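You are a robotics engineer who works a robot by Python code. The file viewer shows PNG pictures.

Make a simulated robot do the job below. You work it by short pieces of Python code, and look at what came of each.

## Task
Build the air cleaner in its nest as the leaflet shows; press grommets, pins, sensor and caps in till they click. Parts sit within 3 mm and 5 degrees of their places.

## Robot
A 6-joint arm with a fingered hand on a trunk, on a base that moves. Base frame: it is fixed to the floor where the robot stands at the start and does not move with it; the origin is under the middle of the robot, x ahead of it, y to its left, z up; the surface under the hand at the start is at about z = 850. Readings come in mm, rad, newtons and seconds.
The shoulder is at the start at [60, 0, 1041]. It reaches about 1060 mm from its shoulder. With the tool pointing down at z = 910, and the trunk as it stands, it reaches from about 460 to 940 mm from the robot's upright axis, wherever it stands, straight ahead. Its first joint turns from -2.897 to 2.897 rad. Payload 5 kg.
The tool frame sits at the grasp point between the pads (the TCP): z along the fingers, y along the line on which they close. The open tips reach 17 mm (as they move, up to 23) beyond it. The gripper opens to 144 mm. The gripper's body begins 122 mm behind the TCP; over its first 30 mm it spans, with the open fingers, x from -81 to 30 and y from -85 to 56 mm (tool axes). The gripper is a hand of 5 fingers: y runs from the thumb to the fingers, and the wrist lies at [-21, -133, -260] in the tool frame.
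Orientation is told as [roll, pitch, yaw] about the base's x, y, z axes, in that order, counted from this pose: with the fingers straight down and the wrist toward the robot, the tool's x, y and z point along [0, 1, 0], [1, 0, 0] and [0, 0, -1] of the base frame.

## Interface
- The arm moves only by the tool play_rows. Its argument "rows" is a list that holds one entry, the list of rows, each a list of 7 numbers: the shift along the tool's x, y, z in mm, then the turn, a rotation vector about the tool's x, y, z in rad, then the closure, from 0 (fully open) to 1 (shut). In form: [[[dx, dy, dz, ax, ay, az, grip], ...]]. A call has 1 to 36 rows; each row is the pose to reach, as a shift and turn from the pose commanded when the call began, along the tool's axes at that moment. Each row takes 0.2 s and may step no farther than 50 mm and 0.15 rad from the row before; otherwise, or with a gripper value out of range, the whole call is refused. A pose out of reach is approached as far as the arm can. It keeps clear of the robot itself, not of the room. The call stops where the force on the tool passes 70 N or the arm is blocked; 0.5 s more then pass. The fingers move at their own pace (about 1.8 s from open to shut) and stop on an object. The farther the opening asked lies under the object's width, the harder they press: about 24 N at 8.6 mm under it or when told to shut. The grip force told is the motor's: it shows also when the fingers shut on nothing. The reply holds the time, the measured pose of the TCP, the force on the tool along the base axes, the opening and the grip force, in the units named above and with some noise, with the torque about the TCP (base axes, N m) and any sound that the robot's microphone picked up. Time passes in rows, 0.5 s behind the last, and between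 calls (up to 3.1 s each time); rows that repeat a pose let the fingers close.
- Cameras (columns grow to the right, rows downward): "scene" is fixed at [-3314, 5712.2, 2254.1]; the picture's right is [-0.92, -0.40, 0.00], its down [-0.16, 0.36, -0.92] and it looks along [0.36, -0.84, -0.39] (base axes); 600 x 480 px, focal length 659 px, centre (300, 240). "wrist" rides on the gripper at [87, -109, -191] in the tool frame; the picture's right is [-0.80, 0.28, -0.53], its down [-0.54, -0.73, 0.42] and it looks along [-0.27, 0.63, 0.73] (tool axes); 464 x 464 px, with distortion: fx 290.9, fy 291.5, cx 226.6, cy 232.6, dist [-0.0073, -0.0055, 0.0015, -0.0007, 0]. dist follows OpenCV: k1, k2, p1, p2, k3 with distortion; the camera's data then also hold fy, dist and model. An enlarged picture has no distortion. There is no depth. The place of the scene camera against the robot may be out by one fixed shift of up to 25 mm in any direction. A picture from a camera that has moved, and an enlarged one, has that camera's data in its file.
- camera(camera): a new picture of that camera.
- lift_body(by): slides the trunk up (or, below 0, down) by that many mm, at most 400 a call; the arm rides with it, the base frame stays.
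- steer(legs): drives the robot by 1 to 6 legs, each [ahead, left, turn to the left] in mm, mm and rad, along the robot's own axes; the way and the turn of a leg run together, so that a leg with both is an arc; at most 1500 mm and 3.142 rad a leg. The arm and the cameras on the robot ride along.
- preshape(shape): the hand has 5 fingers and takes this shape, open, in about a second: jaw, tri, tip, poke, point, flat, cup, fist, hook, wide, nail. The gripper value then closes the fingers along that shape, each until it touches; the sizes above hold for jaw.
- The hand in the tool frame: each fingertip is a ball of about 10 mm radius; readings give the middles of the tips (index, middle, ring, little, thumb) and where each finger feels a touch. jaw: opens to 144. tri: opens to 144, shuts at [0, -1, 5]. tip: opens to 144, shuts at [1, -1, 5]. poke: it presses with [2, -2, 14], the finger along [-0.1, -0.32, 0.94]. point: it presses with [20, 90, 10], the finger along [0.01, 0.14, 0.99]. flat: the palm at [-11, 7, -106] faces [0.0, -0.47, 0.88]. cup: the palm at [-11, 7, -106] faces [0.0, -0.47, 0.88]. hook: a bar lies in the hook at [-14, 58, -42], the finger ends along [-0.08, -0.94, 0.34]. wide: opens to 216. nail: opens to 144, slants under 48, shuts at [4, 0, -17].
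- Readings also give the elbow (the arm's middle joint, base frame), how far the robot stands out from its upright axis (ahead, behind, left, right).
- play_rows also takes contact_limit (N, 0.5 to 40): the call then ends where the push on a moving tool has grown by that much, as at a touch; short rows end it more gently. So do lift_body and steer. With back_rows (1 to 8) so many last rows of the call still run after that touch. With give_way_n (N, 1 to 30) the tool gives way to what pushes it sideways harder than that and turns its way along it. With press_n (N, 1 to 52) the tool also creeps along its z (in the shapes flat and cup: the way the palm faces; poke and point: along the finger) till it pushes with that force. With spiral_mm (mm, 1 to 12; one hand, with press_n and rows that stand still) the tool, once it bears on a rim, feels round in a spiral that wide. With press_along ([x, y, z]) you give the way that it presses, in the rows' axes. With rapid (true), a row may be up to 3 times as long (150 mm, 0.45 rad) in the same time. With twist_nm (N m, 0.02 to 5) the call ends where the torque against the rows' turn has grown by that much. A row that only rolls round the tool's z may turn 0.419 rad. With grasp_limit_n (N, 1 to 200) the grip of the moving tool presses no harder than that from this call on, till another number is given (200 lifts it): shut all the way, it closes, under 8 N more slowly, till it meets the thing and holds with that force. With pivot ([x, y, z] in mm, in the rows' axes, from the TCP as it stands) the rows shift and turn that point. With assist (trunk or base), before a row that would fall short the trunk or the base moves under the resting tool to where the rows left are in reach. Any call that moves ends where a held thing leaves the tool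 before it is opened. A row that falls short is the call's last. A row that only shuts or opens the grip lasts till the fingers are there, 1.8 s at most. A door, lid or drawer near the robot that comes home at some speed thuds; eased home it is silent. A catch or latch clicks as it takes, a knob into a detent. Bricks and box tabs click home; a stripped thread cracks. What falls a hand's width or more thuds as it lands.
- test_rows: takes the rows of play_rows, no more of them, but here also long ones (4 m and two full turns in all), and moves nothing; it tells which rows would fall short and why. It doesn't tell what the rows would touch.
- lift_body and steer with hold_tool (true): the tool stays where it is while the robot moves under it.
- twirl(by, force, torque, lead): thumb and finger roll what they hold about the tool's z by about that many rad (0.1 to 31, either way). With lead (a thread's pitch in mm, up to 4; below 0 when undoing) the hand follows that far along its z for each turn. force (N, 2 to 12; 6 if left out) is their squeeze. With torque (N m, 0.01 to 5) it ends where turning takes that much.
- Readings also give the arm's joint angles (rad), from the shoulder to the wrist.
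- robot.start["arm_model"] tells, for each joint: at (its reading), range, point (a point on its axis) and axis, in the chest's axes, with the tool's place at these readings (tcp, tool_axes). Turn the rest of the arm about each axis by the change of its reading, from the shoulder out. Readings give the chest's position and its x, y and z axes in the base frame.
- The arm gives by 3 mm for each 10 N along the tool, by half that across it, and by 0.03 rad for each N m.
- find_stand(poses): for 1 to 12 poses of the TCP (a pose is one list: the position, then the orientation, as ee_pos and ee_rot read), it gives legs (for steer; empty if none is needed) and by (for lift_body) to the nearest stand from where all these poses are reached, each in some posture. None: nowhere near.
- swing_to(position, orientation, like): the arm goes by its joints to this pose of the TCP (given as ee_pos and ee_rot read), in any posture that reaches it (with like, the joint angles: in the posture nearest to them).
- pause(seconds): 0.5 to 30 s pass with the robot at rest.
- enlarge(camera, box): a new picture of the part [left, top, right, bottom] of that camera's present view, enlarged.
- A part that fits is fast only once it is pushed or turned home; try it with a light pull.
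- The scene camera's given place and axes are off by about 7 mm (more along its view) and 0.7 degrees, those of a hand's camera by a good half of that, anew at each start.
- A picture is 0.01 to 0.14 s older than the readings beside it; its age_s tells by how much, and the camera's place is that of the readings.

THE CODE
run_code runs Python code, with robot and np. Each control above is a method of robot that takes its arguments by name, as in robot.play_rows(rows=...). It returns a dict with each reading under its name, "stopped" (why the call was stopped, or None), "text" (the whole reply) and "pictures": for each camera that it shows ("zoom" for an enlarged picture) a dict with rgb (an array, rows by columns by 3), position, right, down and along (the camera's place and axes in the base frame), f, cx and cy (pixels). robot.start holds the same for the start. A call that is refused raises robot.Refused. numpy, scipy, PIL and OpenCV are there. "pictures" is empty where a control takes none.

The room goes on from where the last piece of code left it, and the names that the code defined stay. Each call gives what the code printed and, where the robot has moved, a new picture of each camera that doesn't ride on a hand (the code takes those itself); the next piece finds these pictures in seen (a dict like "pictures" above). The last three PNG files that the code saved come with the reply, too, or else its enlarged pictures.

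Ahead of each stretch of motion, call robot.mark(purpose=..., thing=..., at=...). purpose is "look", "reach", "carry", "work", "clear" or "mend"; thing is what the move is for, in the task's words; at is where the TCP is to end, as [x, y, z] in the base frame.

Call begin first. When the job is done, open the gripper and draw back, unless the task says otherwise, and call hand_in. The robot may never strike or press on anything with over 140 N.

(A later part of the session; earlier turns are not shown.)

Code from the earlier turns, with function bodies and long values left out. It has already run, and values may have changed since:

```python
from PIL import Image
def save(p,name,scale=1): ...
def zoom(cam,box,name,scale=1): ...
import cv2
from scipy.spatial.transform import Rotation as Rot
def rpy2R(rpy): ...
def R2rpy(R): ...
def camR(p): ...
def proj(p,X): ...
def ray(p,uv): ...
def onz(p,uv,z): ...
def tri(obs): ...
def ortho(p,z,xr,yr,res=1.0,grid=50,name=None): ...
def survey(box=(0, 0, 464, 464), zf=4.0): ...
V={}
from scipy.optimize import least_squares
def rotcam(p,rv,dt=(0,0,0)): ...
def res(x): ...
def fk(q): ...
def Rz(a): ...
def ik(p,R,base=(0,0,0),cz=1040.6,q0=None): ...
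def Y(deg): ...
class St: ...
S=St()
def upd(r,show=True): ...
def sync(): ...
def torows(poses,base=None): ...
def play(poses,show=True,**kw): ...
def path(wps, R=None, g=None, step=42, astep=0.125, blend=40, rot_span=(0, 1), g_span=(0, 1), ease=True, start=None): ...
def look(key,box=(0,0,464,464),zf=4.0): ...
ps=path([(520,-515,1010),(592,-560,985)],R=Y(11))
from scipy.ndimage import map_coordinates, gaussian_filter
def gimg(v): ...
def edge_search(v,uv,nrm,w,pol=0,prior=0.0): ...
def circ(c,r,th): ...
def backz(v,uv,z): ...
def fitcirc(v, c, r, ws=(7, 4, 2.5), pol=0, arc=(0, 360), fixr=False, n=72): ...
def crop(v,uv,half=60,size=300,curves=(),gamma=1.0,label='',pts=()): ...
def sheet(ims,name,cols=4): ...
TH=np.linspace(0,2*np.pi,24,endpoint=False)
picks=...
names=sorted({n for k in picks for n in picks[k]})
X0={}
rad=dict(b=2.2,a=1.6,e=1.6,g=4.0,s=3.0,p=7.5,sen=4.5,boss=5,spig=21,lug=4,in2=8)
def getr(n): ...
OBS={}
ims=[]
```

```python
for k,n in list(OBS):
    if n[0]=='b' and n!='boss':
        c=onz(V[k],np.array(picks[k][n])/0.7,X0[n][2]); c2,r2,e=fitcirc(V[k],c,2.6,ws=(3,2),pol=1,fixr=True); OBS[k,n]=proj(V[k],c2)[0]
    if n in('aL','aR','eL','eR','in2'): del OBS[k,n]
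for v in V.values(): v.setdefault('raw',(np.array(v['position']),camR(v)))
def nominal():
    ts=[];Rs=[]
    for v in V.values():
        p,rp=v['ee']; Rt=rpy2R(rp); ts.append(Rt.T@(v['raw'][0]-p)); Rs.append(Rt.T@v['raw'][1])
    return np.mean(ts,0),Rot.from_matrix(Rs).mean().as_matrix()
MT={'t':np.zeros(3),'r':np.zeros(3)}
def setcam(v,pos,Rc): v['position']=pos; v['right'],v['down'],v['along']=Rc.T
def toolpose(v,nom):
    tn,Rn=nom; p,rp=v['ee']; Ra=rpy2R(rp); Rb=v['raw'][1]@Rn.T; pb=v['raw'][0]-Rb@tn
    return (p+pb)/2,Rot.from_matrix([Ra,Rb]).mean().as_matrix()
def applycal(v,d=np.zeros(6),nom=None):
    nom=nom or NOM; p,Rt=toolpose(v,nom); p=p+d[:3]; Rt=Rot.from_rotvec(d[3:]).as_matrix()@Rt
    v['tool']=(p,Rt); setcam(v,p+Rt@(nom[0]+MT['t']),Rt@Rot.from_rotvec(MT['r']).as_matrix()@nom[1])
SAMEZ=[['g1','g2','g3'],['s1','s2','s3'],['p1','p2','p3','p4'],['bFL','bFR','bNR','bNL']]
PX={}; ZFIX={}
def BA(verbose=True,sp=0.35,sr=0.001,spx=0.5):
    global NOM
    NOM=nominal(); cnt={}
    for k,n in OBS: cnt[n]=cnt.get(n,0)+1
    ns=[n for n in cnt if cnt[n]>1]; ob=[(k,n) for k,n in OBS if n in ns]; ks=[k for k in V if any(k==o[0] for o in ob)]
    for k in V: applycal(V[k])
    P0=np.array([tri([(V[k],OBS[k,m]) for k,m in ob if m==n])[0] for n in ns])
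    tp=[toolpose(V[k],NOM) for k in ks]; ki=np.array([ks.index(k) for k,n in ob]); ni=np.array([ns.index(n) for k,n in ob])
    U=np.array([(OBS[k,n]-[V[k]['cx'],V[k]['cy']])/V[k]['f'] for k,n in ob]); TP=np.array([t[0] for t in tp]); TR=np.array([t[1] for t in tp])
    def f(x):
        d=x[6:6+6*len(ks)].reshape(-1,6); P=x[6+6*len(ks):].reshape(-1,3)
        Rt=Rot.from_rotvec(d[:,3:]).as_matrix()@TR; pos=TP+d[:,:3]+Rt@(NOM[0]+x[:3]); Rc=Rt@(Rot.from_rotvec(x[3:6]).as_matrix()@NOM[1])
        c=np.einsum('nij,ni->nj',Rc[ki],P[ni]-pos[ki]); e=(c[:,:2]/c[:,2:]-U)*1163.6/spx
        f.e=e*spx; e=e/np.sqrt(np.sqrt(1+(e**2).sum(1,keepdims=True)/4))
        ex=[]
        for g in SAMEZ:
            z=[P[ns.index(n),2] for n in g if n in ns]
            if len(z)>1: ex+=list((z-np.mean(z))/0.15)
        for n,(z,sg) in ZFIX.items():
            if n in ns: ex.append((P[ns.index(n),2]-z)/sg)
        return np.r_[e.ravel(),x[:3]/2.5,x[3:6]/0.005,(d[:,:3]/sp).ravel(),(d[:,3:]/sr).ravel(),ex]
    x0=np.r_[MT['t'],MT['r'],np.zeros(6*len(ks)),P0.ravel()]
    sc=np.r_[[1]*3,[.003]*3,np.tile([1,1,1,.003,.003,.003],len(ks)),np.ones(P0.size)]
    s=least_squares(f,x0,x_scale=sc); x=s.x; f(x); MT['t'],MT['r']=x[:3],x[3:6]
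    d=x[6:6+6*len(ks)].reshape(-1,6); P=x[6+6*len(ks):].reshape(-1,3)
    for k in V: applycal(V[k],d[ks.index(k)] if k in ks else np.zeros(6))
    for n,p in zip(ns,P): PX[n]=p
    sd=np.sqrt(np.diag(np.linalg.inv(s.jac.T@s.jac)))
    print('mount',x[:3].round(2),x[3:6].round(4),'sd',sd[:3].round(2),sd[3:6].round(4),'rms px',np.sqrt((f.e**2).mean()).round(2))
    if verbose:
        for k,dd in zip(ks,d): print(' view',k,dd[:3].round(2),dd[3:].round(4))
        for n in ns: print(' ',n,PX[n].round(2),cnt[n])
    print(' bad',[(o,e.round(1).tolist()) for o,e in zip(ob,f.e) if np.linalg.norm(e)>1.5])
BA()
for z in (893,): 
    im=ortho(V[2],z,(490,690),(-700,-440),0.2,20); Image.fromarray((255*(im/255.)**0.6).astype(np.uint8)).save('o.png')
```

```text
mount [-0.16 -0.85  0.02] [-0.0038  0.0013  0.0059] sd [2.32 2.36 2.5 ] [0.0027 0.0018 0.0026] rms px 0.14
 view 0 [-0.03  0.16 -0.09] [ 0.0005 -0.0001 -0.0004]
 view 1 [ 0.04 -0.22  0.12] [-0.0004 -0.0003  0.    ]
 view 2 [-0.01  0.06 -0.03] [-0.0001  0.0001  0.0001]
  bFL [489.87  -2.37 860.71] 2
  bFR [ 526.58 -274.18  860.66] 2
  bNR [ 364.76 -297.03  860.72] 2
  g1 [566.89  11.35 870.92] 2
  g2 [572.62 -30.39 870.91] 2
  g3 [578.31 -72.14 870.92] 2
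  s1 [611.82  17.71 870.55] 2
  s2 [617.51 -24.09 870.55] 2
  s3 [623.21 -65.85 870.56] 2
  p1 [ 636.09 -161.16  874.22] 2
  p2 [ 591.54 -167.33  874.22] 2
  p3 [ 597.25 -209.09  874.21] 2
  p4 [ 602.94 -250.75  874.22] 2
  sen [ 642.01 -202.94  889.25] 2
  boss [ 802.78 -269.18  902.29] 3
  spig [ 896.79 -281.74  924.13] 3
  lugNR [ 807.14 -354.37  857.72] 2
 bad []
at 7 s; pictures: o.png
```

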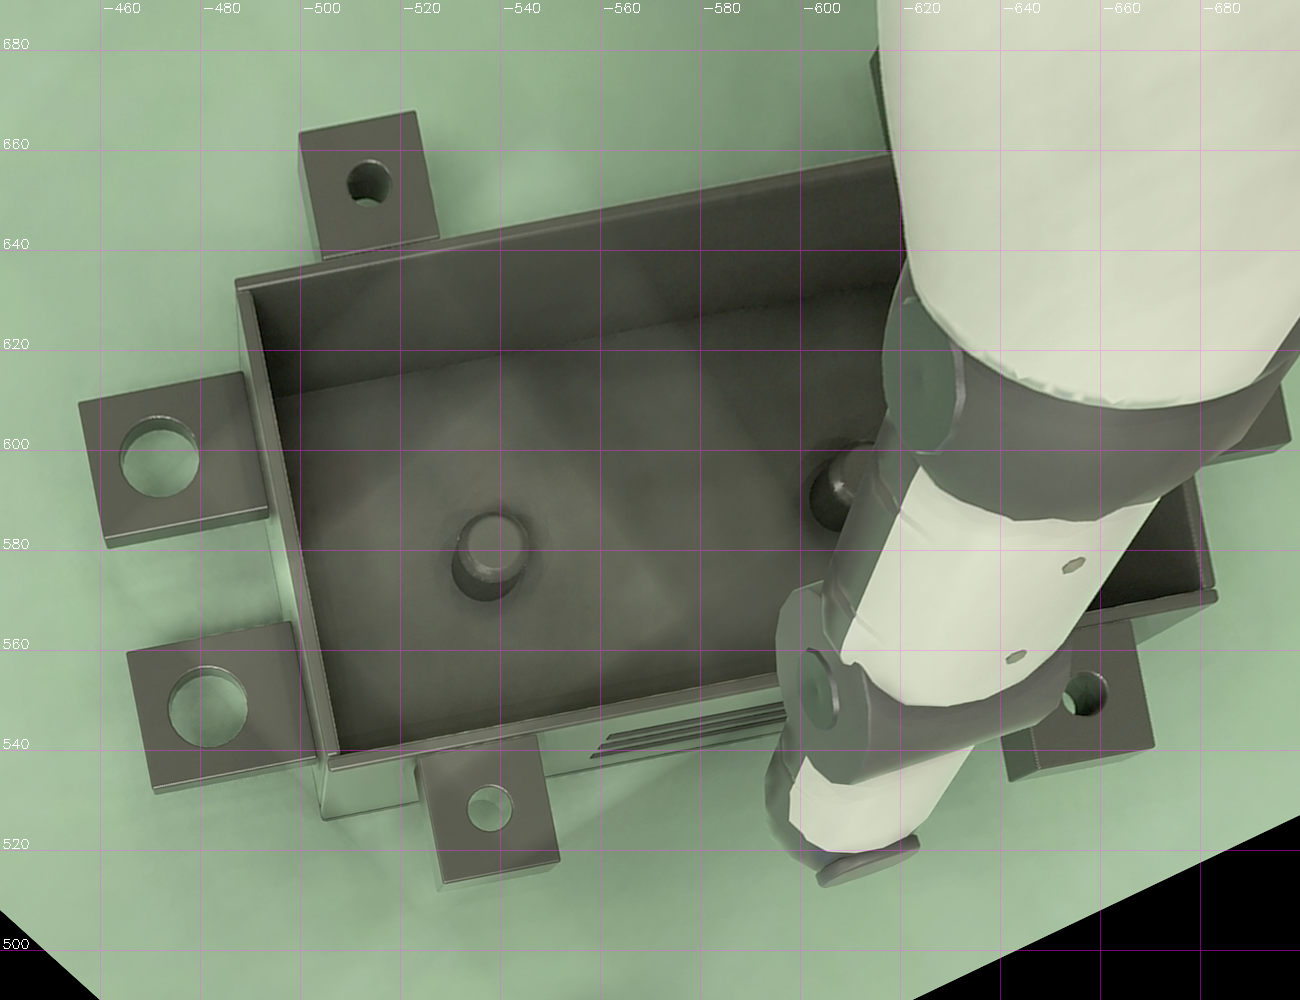

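```python
def orthoL(v,z,org,yaw,ar,br,res=0.25,grid=10,gamma=0.7,marks=()):
    # local frame: a = forward (base x turned by yaw), b = left; picture: a up, b left
    Rm=Rz(np.radians(yaw))[:2,:2]
    As=np.arange(ar[1]-res/2,ar[0],-res); Bs=np.arange(br[1]-res/2,br[0],-res); AA,BB=np.meshgrid(As,Bs,indexing='ij')
    W=np.c_[AA.ravel(),BB.ravel()]@Rm.T+np.array(org[:2])
    uv=(proj(v,np.c_[W,np.full(len(W),z)])-0.5).reshape(*AA.shape,2).astype(np.float32)
    im=cv2.remap(np.array(v['rgb']).astype(np.uint8),uv[...,0],uv[...,1],cv2.INTER_CUBIC); im=(255*(im/255.)**gamma).astype(np.uint8)
    ov=im.copy(); tx=[]
    if grid:
        for a in np.arange(np.ceil(ar[0]/grid)*grid,ar[1],grid):
            r=int((ar[1]-a)/res); cv2.line(ov,(0,r),(im.shape[1],r),(255,0,255),1); tx.append(('%d'%a,(2,r-2)))
        for b in np.arange(np.ceil(br[0]/grid)*grid,br[1],grid):
            c=int((br[1]-b)/res); cv2.line(ov,(c,0),(c,im.shape[0]),(255,0,255),1); tx.append(('%d'%b,(c+2,12)))
    im=cv2.addWeighted(im,0.75,ov,0.25,0)
    for t,q in tx: cv2.putText(im,t,q,0,0.38,(255,255,255),1,cv2.LINE_AA)
    for m in marks:
        c=(int(((br[1]-m[1])/res-.5)*16),int(((ar[1]-m[0])/res-.5)*16)); cv2.circle(im,c,int(m[2]/res*16),(0,255,255),1,cv2.LINE_AA,4)
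    return im
c=onz(V[2],proj(V[2],[551.3,-657,893])[0],893); c2,r2,e=fitcirc(V[2],c,4.5,ws=(4,2)); OBS[2,'hNR0']=proj(V[2],c2)[0]; print(c2,r2,e)
c=onz(V[0],(985/.7,933/.7),893); c3,r3,e=fitcirc(V[0],c,4.5,ws=(4,2)); OBS[0,'hNR0']=proj(V[0],c3)[0]; print(c3,r3,e)
sheet([crop(V[2],OBS[2,'hNR0'],50,300,[circ(c2,r2,TH)],0.6),crop(V[0],OBS[0,'hNR0'],50,300,[circ(c3,r3,TH)],0.6)],'c.png',2)
BA(False); print(PX['hNR0'])
NC=(PX['bFL']+PX['bNR'])/2; NY=7.8; print(NC)
Image.fromarray(orthoL(V[0],858.5,NC,NY,(-100,100),(-155,155),0.25)).save('o.png')
Image.fromarray(orthoL(V[1],858.5,NC,NY,(-100,100),(-155,155),0.25)).save('o1.png')
```

```text
[ 551.07255522 -657.1862724   893.        ] 4.288702927258984 0.06773362830610985
[ 552.24552308 -657.42409629  893.        ] 4.133423659669526 0.03901908761329942
mount [-0.16 -0.62  0.02] [-0.0049  0.0008  0.0074] sd [2.32 2.34 2.5 ] [0.0023 0.0016 0.0017] rms px 0.13
 bad []
[ 550.80778092 -656.09253243  895.29489904]
[ 427.8730974  -150.27074954  861.3009126 ]
at 7 s; pictures: c.png, o.png, o1.png
```

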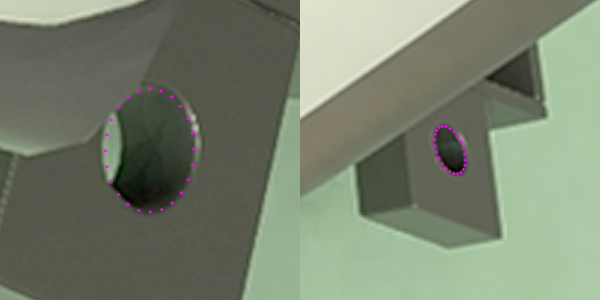

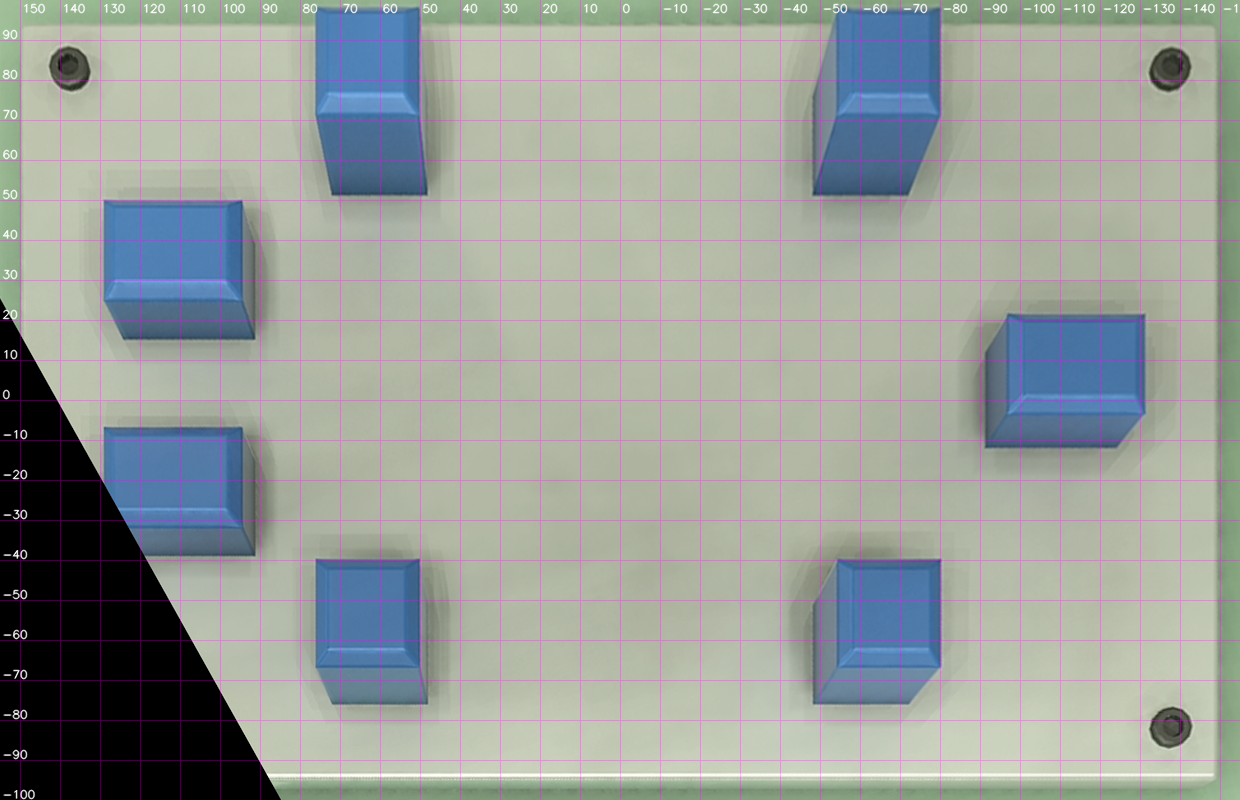

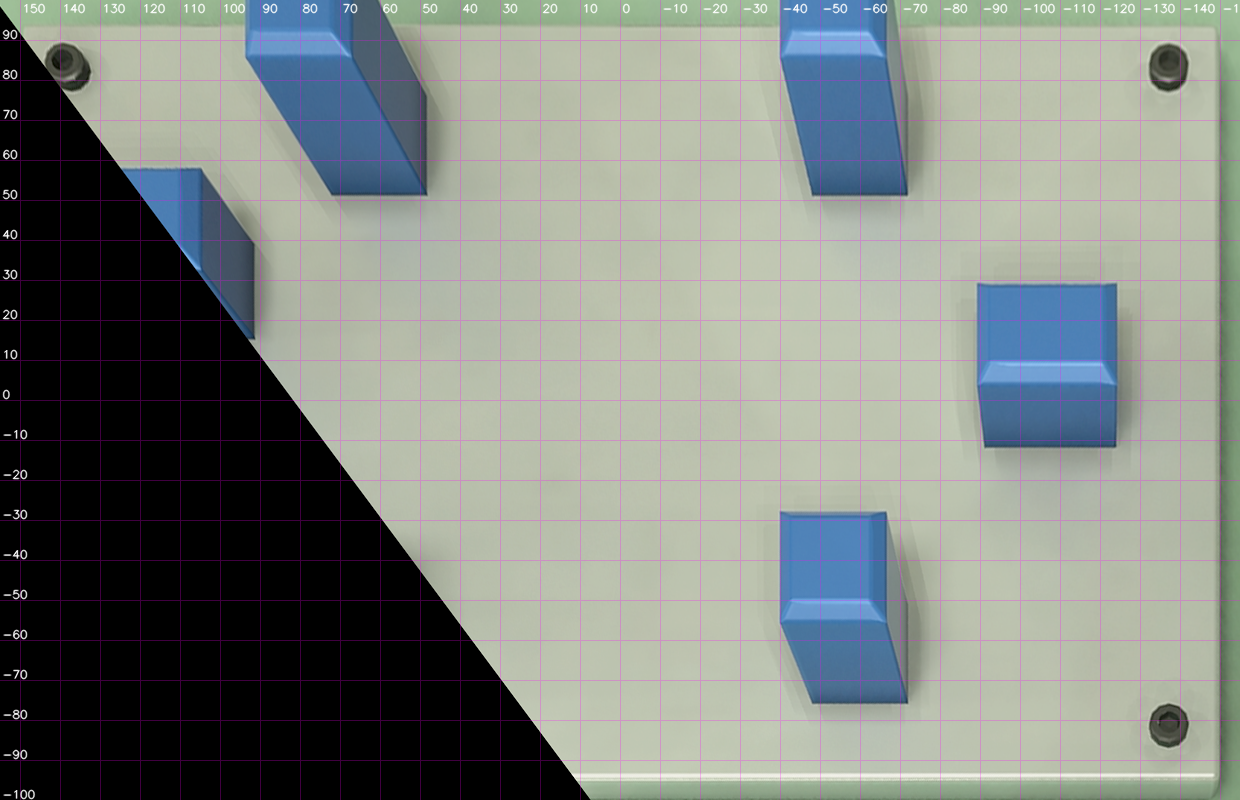

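```python
cs=[onz(V[2],np.array(q)/0.7,895.3) for q in [(408,684),(265,927),(716,1141)]]; print(np.round(cs,1))
HC=(cs[0]+cs[2])/2; d=cs[2]-cs[1]; HY=np.degrees(np.arctan2(d[0],-d[1])); print(HC,HY)
Image.fromarray(orthoL(V[2],895.3,HC,HY,(-85,85),(-135,135),0.2,gamma=0.55)).save('o.png')
```

```text
[[ 633.3 -487.4  895.3]
 [ 536.  -506.4  895.3]
 [ 570.5 -683.   895.3]]
[ 601.8827224  -585.15264276  895.3       ] 11.038117048870175
at 7 s; pictures: o.png
```

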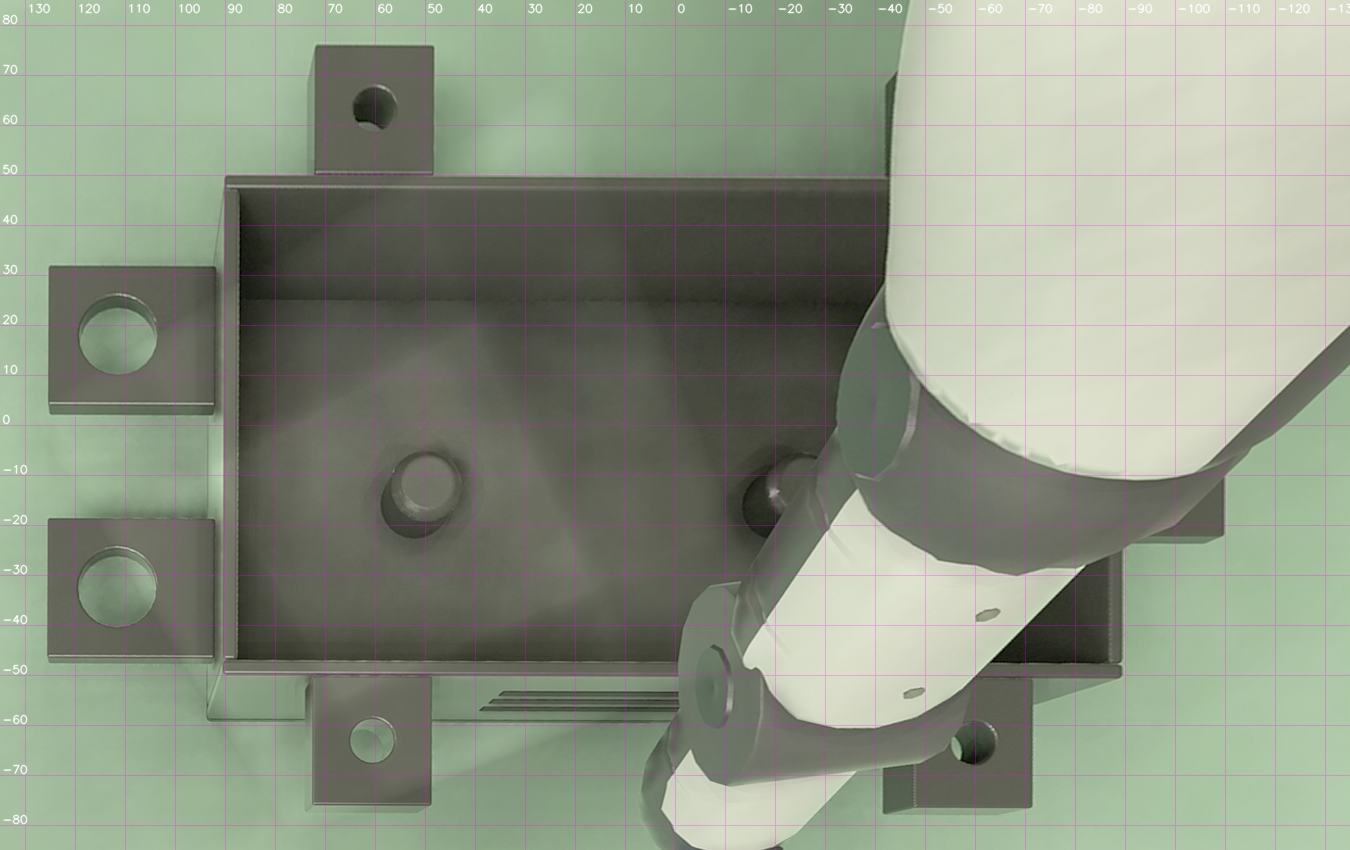

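```python
def loc(org,yaw,a,b,z): 
    v=Rz(np.radians(yaw))@[a,b,0]; return np.array([org[0]+v[0],org[1]+v[1],z])
HC=loc(HC,HY,-0.2,0.4,895.3); HY=10.85
def G(w): return float(np.clip(1-w/144,0,1))
tgt=loc(HC,HY,0,17,886); print(tgt)
robot.mark(purpose='reach',thing='housing',at=tgt.round().tolist())
sync()
ps=path([tgt+[0,0,40],tgt],R=Y(HY),g=G(128),step=25,g_span=(0,0.6),rot_span=(0,0.5))
r=play(ps,contact_limit=8); print(S.p-S.cp)
look(3,box=(30,150,330,464)); save(V[3],'v.png',0.8)
```

```text
[ 598.40978394 -568.1022381   886.        ]
ee_pos: [598.5, -566.4, 885.5] | ee_rot: [0.0, -0.005, 0.188] | wrist_force: [0.1, 0.3, -0.7] | width: 128.5 | gripper_force: 0.0 | fingertips: [[8.0, 74.2, 4.5], [-15.9, 75.8, 5.0], [-38.9, 75.0, 0.6], [-61.0, 72.7, -22.0], [0.2, -75.5, 5.9]] | joint angles: [0.866, 0.623, 0.0, 1.189, 0.295, 1.168, -1.499] | joints allow a turn about the tool's z of: [2.443, -0.698]
[ 0.09021606  1.7022381  -0.5       ]
at 11 s; pictures: scene, v.png
```

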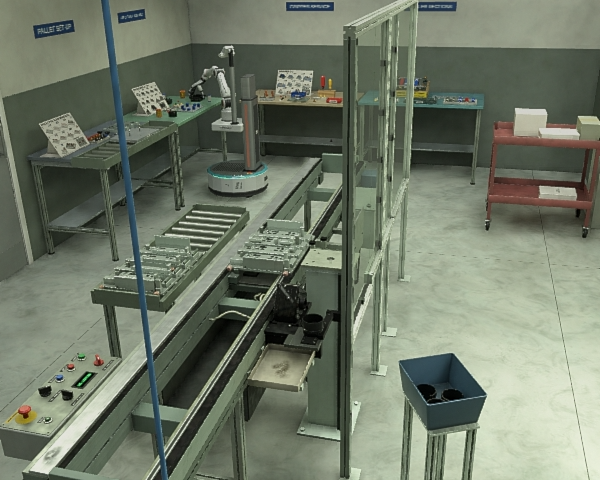

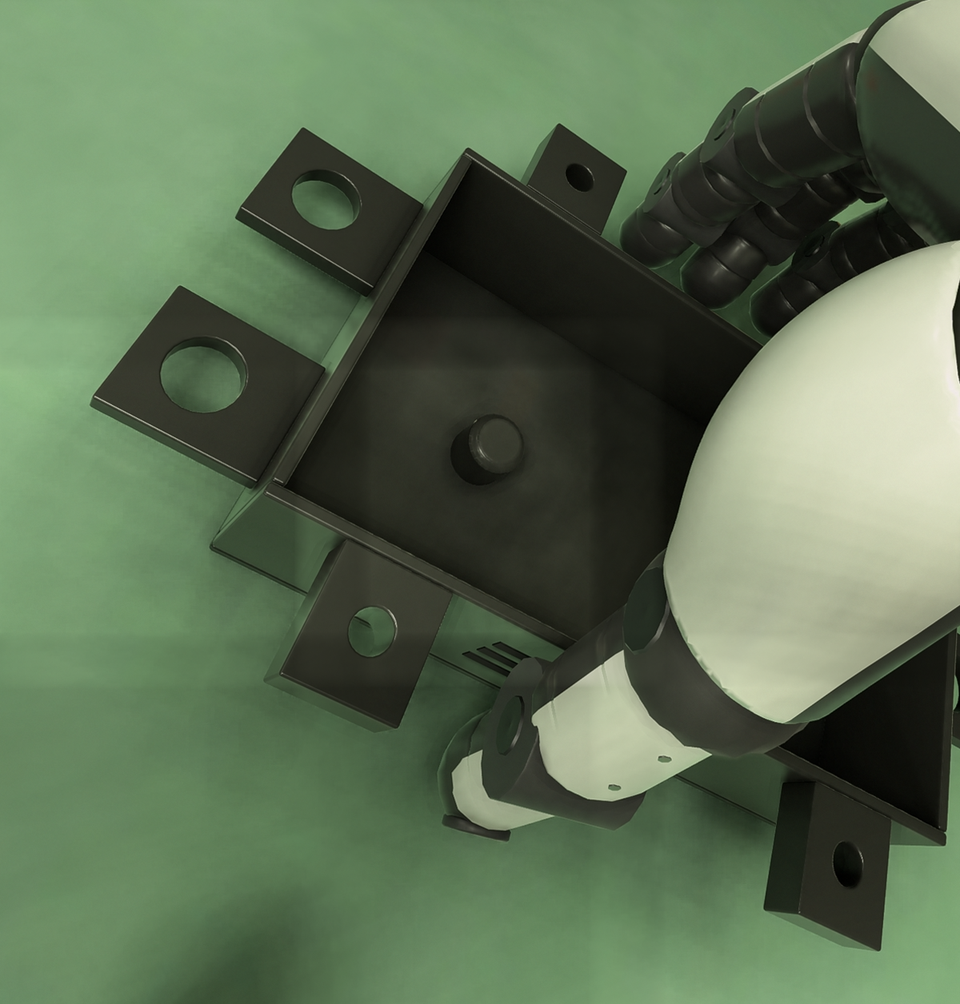

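```python
def reg(k):
    v=V[k]; v.setdefault('raw',(np.array(v['position']),camR(v))); applycal(v)
def obs(k,n,c,r,ims=None,half=None,**kw):
    v=V[k]; c2,r2,e=fitcirc(v,c,r,**kw); uv=proj(v,c2)[0]; OBS[k,n]=uv
    if ims is not None:
        h=half or 1.7*r2*v['f']/np.linalg.norm(c2-v['position'])+8
        ims.append(crop(v,uv,h,200,[circ(c2,r2,TH)],0.6,'%s %s %.2f %.2f'%(k,n,r2,e)))
    return c2,r2
reg(3); ims=[]
for k,sc,pk in [(2,.7,dict(hFL0=(487,697),hNL0=(329,1010),fF0=(315,719),fN0=(231,845),postL0=(429,877))),(3,.8,dict(hFL0=(580,177),hNL0=(372,631),hNR0=(849,863),fF0=(326,199),fN0=(204,374),postL0=(496,444)))]:
    for n,uv in pk.items():
        z,r=dict(h=(895.3,4.5),f=(876,8.5),p=(868,6.3))[n[0]]
        obs(k,n,onz(V[k],np.array(uv)/sc,z),r,ims,ws=(5,3,2))
sheet(ims,'c.png',6); BA(False)
for n in ('hFL0','hNL0','hNR0','fF0','fN0','postL0'): print(n,PX[n].round(2),(Rz(-np.radians(HY))@(PX[n]-HC)).round(2))
```

```text
mount [-0.35 -0.72 -0.  ] [-0.0064  0.0008  0.0071] sd [2.3  2.33 2.5 ] [0.0018 0.0015 0.0016] rms px 0.14
 bad []
hFL0 [ 652.53 -513.82  896.79] [63.37 60.13  1.49]
hNL0 [ 528.56 -537.45  897.27] [-62.83  60.25   1.97]
hNR0 [ 551.23 -655.42  896.66] [-62.78 -59.87   1.36]
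fF0 [ 607.43 -470.59  876.97] [ 27.21 111.07 -18.33]
fN0 [ 554.47 -480.78  877.05] [-26.71 111.03 -18.25]
postL0 [ 595.01 -543.85  862.12] [  1.22  41.46 -33.18]
at 11 s; pictures: c.png
```

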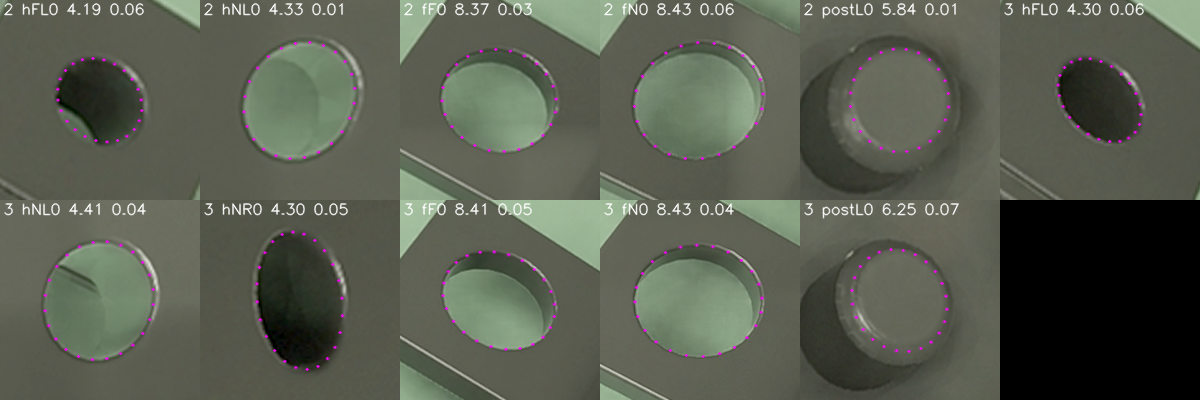

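```python
for k in (2,3): OBS.pop((k,'postL0'))
def hold(g,n=1): return [(S.cp.copy(),S.cR,g)]*n
r=play(hold(G(84),2),grasp_limit_n=18)
print({k:v for k,v in r.items() if k not in('pictures','text')})
```

```text
ee_pos: [598.1, -566.8, 885.4] | ee_rot: [-0.002, -0.003, 0.188] | wrist_force: [-0.3, 0.1, 0.2] | mean force: [-0.13, -0.09, 0.22] | width: 92.8 | gripper_force: 18.0 | fingertips: [[7.9, 55.8, 4.2], [-16.4, 55.2, 5.3], [-38.8, 55.7, 0.3], [-59.6, 55.5, -16.8], [0.7, -59.6, 4.6]] | touch: [[7.8, 47.7, 5.1], [-15.9, 48.8, 4.6], [-38.8, 47.8, -0.2], [-62.3, 48.9, -13.4], [1.9, -51.5, 4.1]] | joint angles: [0.867, 0.623, 0.0, 1.187, 0.295, 1.169, -1.499] | joints allow a turn about the tool's z of: [2.443, -0.698]
{'stopped': None, 'time_s': 12.4, 'ee_pos': [598.1, -566.8, 885.4], 'ee_rot': [-0.002, -0.003, 0.188], 'wrist_force': [-0.3, 0.1, 0.2], 'mean force': [-0.13, -0.09, 0.22], 'ft_torque': [0.01, 0.01, 0.01], 'width': 92.8, 'gripper_force': 18.0, 'shape': 'jaw', 'fingertips': [[7.9, 55.8, 4.2], [-16.4, 55.2, 5.3], [-38.8, 55.7, 0.3], [-59.6, 55.5, -16.8], [0.7, -59.6, 4.6]], 'touch': [[7.8, 47.7, 5.1], [-15.9, 48.8, 4.6], [-38.8, 47.8, -0.2], [-62.3, 48.9, -13.4], [1.9, -51.5, 4.1]], 'joint angles': [0.867, 0.623, 0.0, 1.187, 0.295, 1.169, -1.499], 'elbow': [168.4, -336.9, 1206.8], "joints allow a turn about the tool's z of": [2.443, -0.698], 'trunk travel left (down, up)': [-350.0, 240.0], 'robot x, y, heading': [-68.3, -188.1, 0.13], 'stands out': [713.0, 319.0, 319.0, 552.0], 'chest position': [-67.6, -185.1, 941.5], 'chest axes': [[0.9916, 0.1292, -0.0009], [-0.1292, 0.9916, 0.001], [0.001, -0.0009, 1.0]]}
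at 12 s; pictures: scene
```

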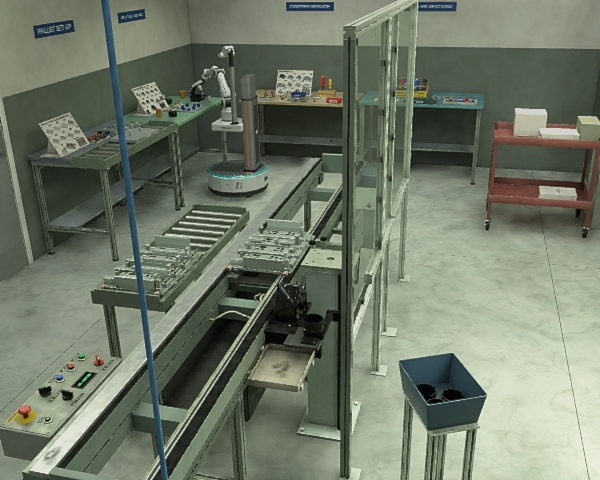

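```python
NC=(PX['bFL']+PX['bNR'])/2; d=PX['bFR']-PX['bFL']; NY=np.degrees(np.arctan2(d[0],-d[1])); print(NC,NY)
tgt=loc(NC,NY,1.5,18.5,945)
robot.mark(purpose='carry',thing='housing',at=[*tgt[:2].round().tolist(),894])
ps=path([S.cp+[0,0,95],tgt+[0,0,35],tgt],R=Y(NY),step=36,blend=60,rot_span=(0.2,0.8))
ps+= [ps[-1]]
print(len(ps),robot.test_rows(rows=[torows(ps)])['text'])
r=play(ps); print(S.p-S.cp)
look(4); reg(4); save(V[4],'v.png',0.7)
```

```text
[ 428.34509877 -150.43508558  861.9488387 ] 7.67040522393757
19 every row is in reach
fingertips at the last pose, as now bent (base frame): [[481.0, -115.0, 938.0], [484.0, -139.0, 938.0], [487.0, -162.0, 943.0], [489.0, -183.0, 960.0], [367.0, -138.0, 939.0]]
ee_pos: [424.9, -129.8, 942.2] | ee_rot: [-0.003, -0.004, 0.134] | wrist_force: [1.3, 0.5, -2.6] | width: 92.7 | gripper_force: 18.0 | fingertips: [[8.3, 55.5, 6.2], [-16.2, 55.6, 6.5], [-38.8, 55.7, 0.3], [-60.7, 52.3, -17.0], [0.1, -60.2, 4.1]] | touch: [[8.9, 48.4, 6.4], [-16.0, 48.1, 5.5], [-38.9, 48.4, -0.3], [-60.3, 47.4, -11.8], [0.2, -51.4, 3.7]] | joint angles: [0.105, -0.398, 0.0, 2.257, -0.079, 0.742, -0.374] | joints allow a turn about the tool's z of: [0.0, -1.92]
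[-2.46240266  2.10040705 -2.8       ]
at 17 s; pictures: scene, v.png
```

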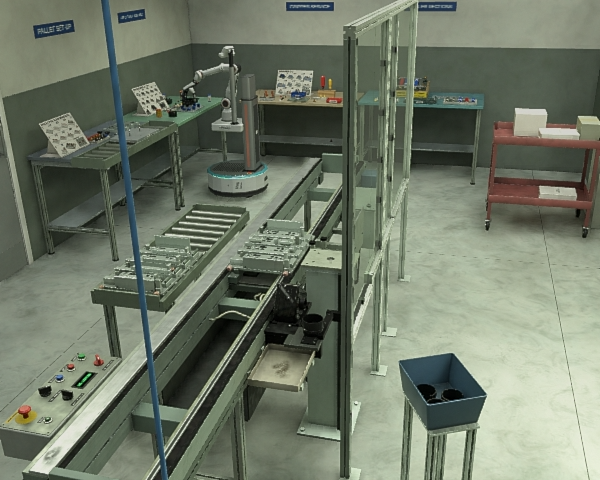

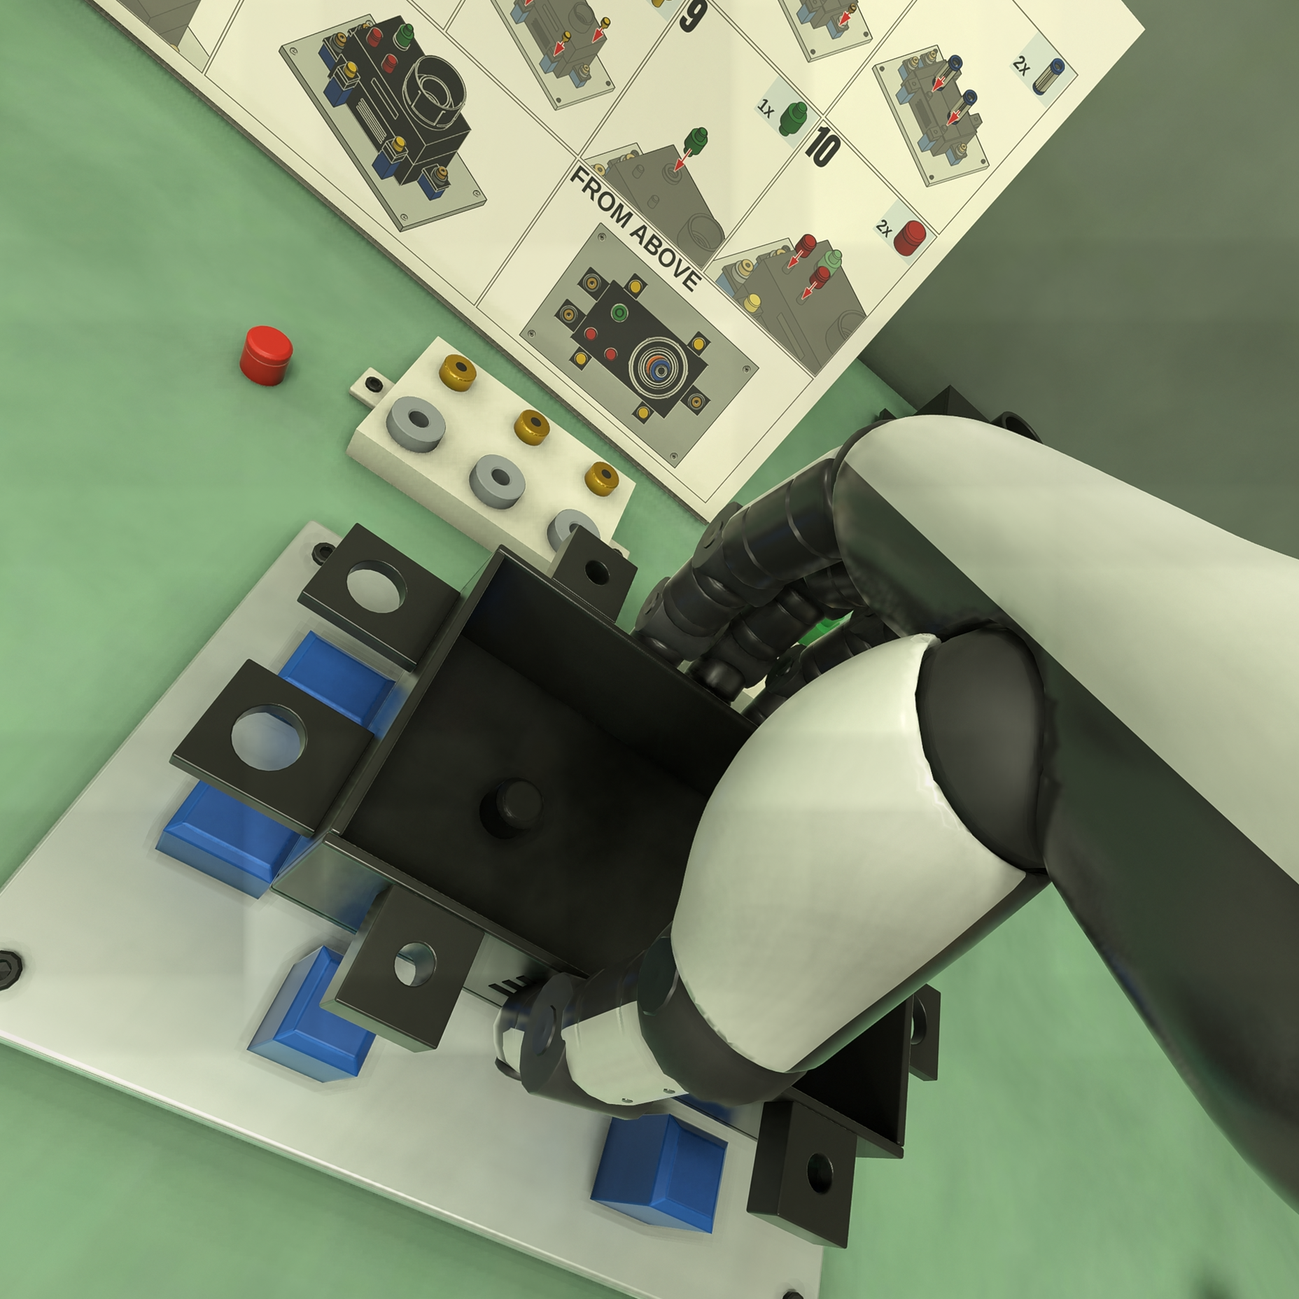

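```python
ims=[]
RAD=dict(g1=4.3,g2=4.3,g3=4.3,s1=2.6,s2=2.6,s3=2.6,p1=9,p2=9,p3=9,p4=9,sen=6,bFL=2.6,bFR=2.6,bNR=2.6,bNL=2.6)
for n in ('g1','g2','s1','s2','s3'): obs(4,n,PX[n],RAD[n],ims,ws=(7,3,2))
PX['bNL']=PX['bFL']+PX['bNR']-PX['bFR']
obs(4,'bNL',PX['bNL'],2.6,ims,ws=(6,3,2),pol=1,fixr=True,half=40); bnl=OBS.pop((4,'bNL'))
BA(False)
HM=dict(hFL=(63.1,60.1,0),hNL=(-63.1,60.1,0),hNR=(-63.1,-60.1,0),hFR=(63.1,-60.1,0),fF=(27,111,-20),fN=(-27,111,-20),fR=(0,-111,-20))
def pnp(v,model,uvs,p0,R0_,tiltsig=None):
    M=np.array([model[n] for n in uvs],float); U=np.array([uvs[n] for n in uvs])
    def f(x):
        e=(proj(v,M@(Rot.from_rotvec(x[3:]).as_matrix()@R0_).T+x[:3])-U).ravel()
        return np.r_[e,x[3:5]/tiltsig*0.5] if tiltsig else e
    s=least_squares(f,np.r_[p0,0,0,0],x_scale=[1,1,1,.01,.01,.01]); return s.x[:3],Rot.from_rotvec(s.x[3:]).as_matrix()@R0_,np.round(s.fun,1)
uvs={}
for n,uv in dict(hFL=(597,572),hNL=(415,964),hNR=(821,1172),fF=(376,587),fN=(269,737)).items():
    obs(4,'tmp',onz(V[4],np.array(uv)/.7,953+HM[n][2]),4.3 if n[0]=='h' else 8.4,ims,ws=(5,3,2)); uvs[n]=OBS.pop((4,'tmp'))
sheet(ims,'c.png',6)
hp,hR,e=pnp(V[4],HM,uvs,[428,-150,953],Rz(np.radians(NY))); print(hp.round(2),np.degrees(Rot.from_matrix(hR).as_euler('xyz')).round(2),e)
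NC=(PX['bFL']+PX['bNR'])/2; d=PX['bFR']-PX['bFL']; NY=np.degrees(np.arctan2(d[0],-d[1])); print(NC,NY, (onz(V[4],bnl,NC[2])+PX['bFR'])/2)
print(V[4]['tool'][0],R2rpy(V[4]['tool'][1]))
Image.fromarray(orthoL(V[4],NC[2]-2.8,NC,NY,(-100,100),(-155,155),0.25)).save('o.png')
```

```text
mount [-0.78 -1.    0.05] [-0.0055 -0.0006  0.0064] sd [2.23 2.2  2.5 ] [0.0017 0.0012 0.0014] rms px 0.13
 bad []
[ 428.38 -148.91  953.38] [1.45 0.1  7.38] [-0.4 -0.  -0.2  0.3  0.1 -0.   0.1 -0.1  0.3 -0.3]
[ 427.65267136 -151.27032829  861.62703697] 7.772327146698159 [ 427.4453433  -150.96139978  861.61025547]
[ 425.04283982 -129.63055199  943.00481068] [-0.00143509 -0.00511105  0.13512224]
at 17 s; pictures: c.png, o.png
```

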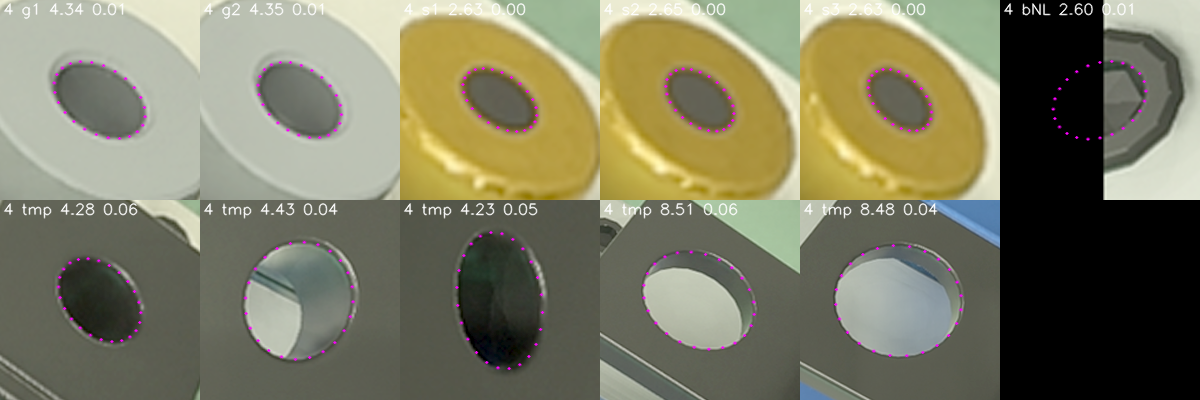

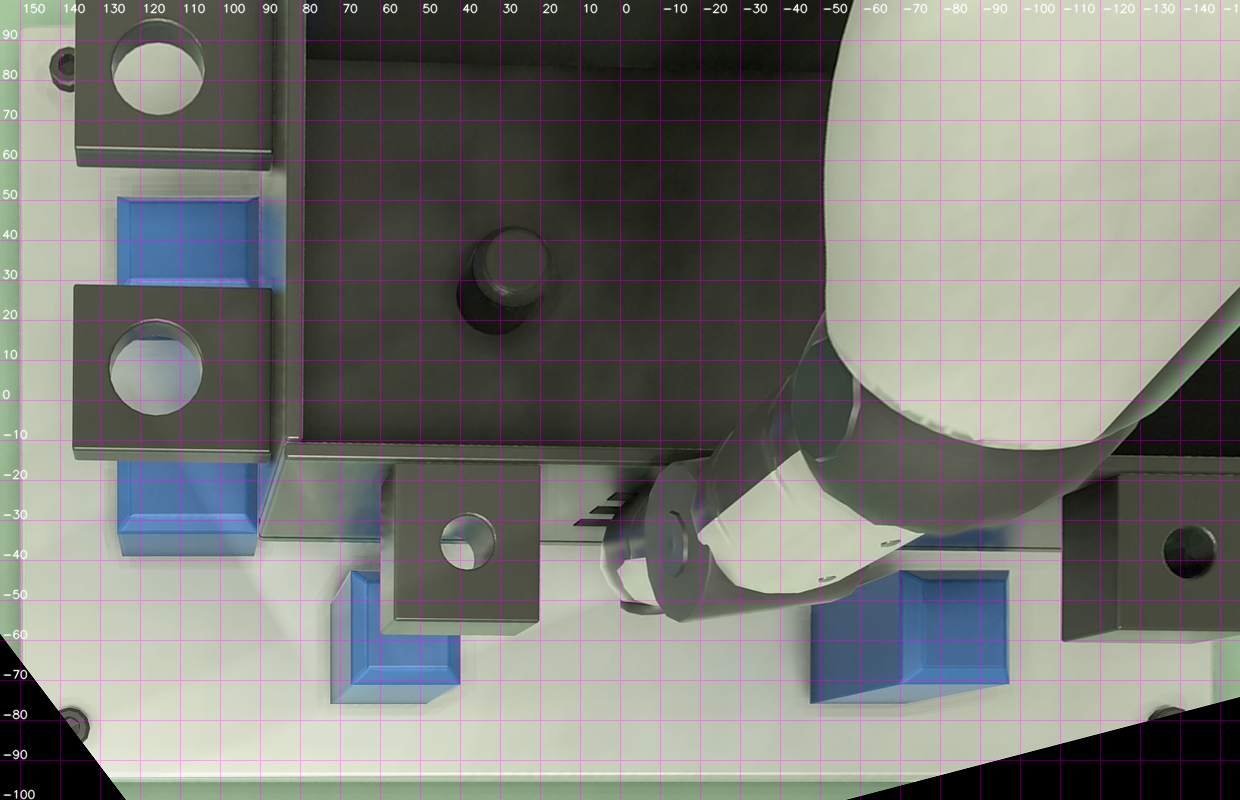

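```python
def syncv(k): S.cp,S.cR=V[k]['tool'][0].copy(),V[k]['tool'][1].copy()
def retarget(k,op,oR,tp,tR):
    p,Rt=V[k]['tool']; D=tR@oR.T; return np.array(tp)+D@(p-op),D@Rt
syncv(4); NC=np.array([427.55,-150.8,858.8]); NY=7.8
tp,tR=retarget(4,hp,hR,[NC[0],NC[1],905.8],Rz(np.radians(NY))); print(tp,R2rpy(tR))
ps=[(tp+[0,0,h],tR,S.g) for h in (42,37,32,27,22,17,12,8,4,1,-1,-3)]
r=play(ps,contact_limit=7); print(S.p-tp)
look(5); reg(5); save(V[5],'v.png',0.7)
```

```text
[ 424.12828791 -131.81264345  894.93444329] [-0.02674282 -0.00674487  0.14256882]
ee_pos: [424.2, -132.8, 897.4] | ee_rot: [-0.025, -0.005, 0.147] | wrist_force: [-0.7, -1.3, -0.9] | width: 93.1 | gripper_force: 18.4 | fingertips: [[8.3, 55.5, 6.2], [-16.2, 55.6, 6.5], [-38.8, 55.7, 0.3], [-60.7, 52.3, -17.0], [0.1, -60.2, 4.1]] | touch: [[7.8, 48.4, 5.5], [-15.8, 47.8, 6.2], [-38.7, 48.0, -0.2], [-60.2, 47.3, -12.0], [-0.4, -52.6, 4.4]] | joint angles: [0.093, -0.363, 0.0, 2.344, -0.059, 0.593, -0.337] | joints allow a turn about the tool's z of: [0.0, 0.0] | stopped in row 12: the force on the tool changed by as much as was asked; the commanded pose now lies on the row's line, as far along as the tool got
[ 0.07171209 -0.98735655  2.46555671]
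at 20 s; pictures: scene, v.png
```

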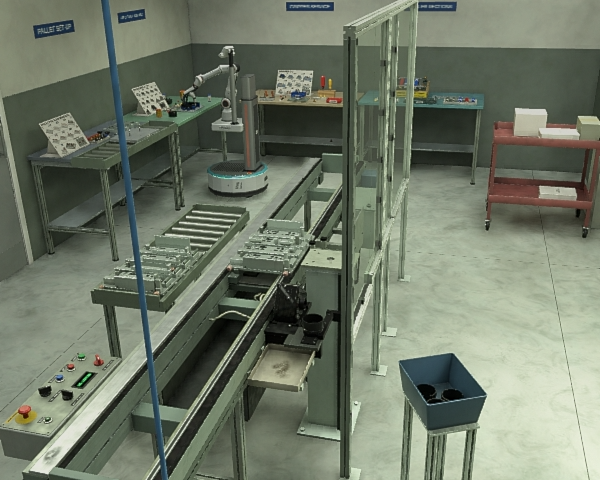

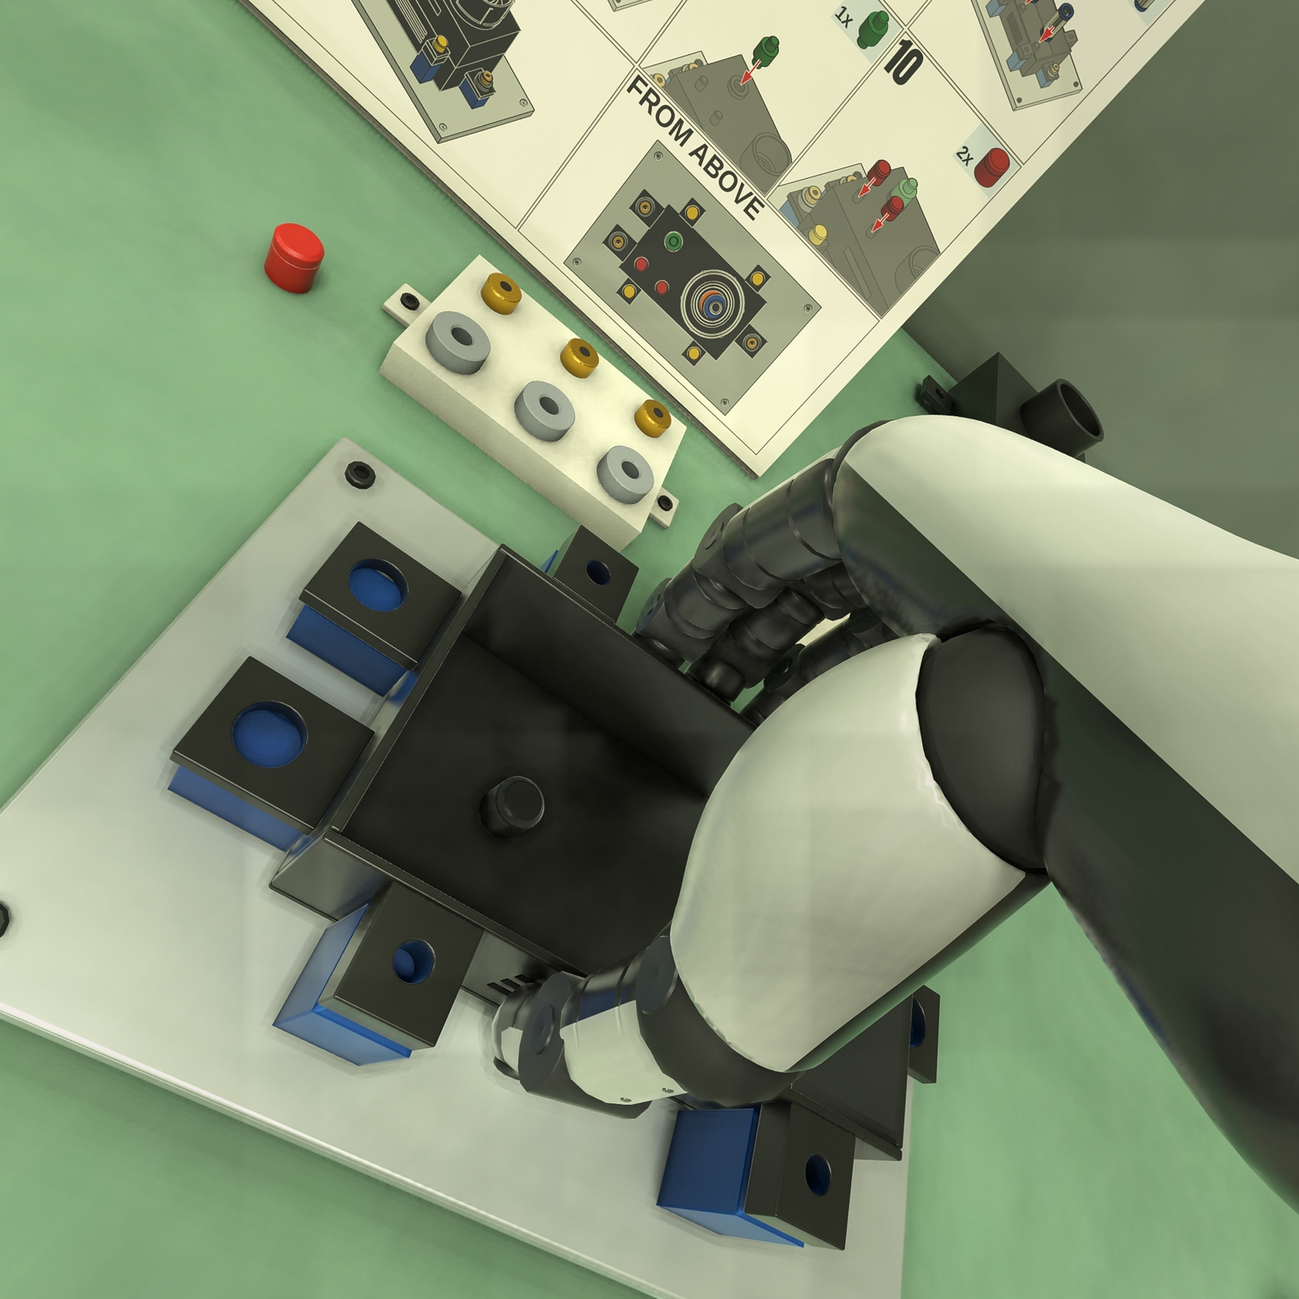

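```python
ims=[]
for n in ('g1','g2','g3','s1','s2','s3'): obs(5,n,PX[n],RAD[n],ims,ws=(7,3,2))
obs(5,'bFL',PX['bFL'],2.6,ims,ws=(5,3,2),pol=1,fixr=True,half=40)
BA(False)
def fitbody(k,model,p,R,rads,ims=None,ws=(7,3,2),**kw):
    uvs={}
    for n,r_ in rads.items():
        obs(k,'tmp',p+R@np.array(model[n],float),r_,ims,ws=ws); uvs[n]=OBS.pop((k,'tmp'))
    a,b,e=pnp(V[k],model,uvs,p,R,**kw); print('pose',a.round(2),np.degrees(Rot.from_matrix(b).as_euler('xyz')).round(2),e); return a,b,uvs
def carry(k0,op,oR,k1):
    p0,Ra=V[k0]['tool']; p1,Rb=V[k1]['tool']; D=Rb@Ra.T; return p1+D@(op-p0),D@oR
hp5,hR5,_=fitbody(5,HM,*carry(4,hp,hR,5),dict(hFL=4.3,hNL=4.3,hNR=4.3,fF=8.4,fN=8.4),ims)
sheet(ims,'c.png',6); print((PX['bFL']+PX['bNR'])/2)
```

```text
mount [-1.31 -0.62 -0.05] [-0.0048 -0.0006  0.0058] sd [2.17 2.13 2.48] [0.0016 0.0011 0.0012] rms px 0.14
 bad []
pose [ 428.04 -151.51  908.85] [0.14 0.24 7.75] [-0.5  0.  -0.2  0.3  0.1 -0.1  0.3 -0.1  0.3 -0.3]
[ 427.58617534 -151.72161819  861.80155047]
at 20 s; pictures: c.png
```

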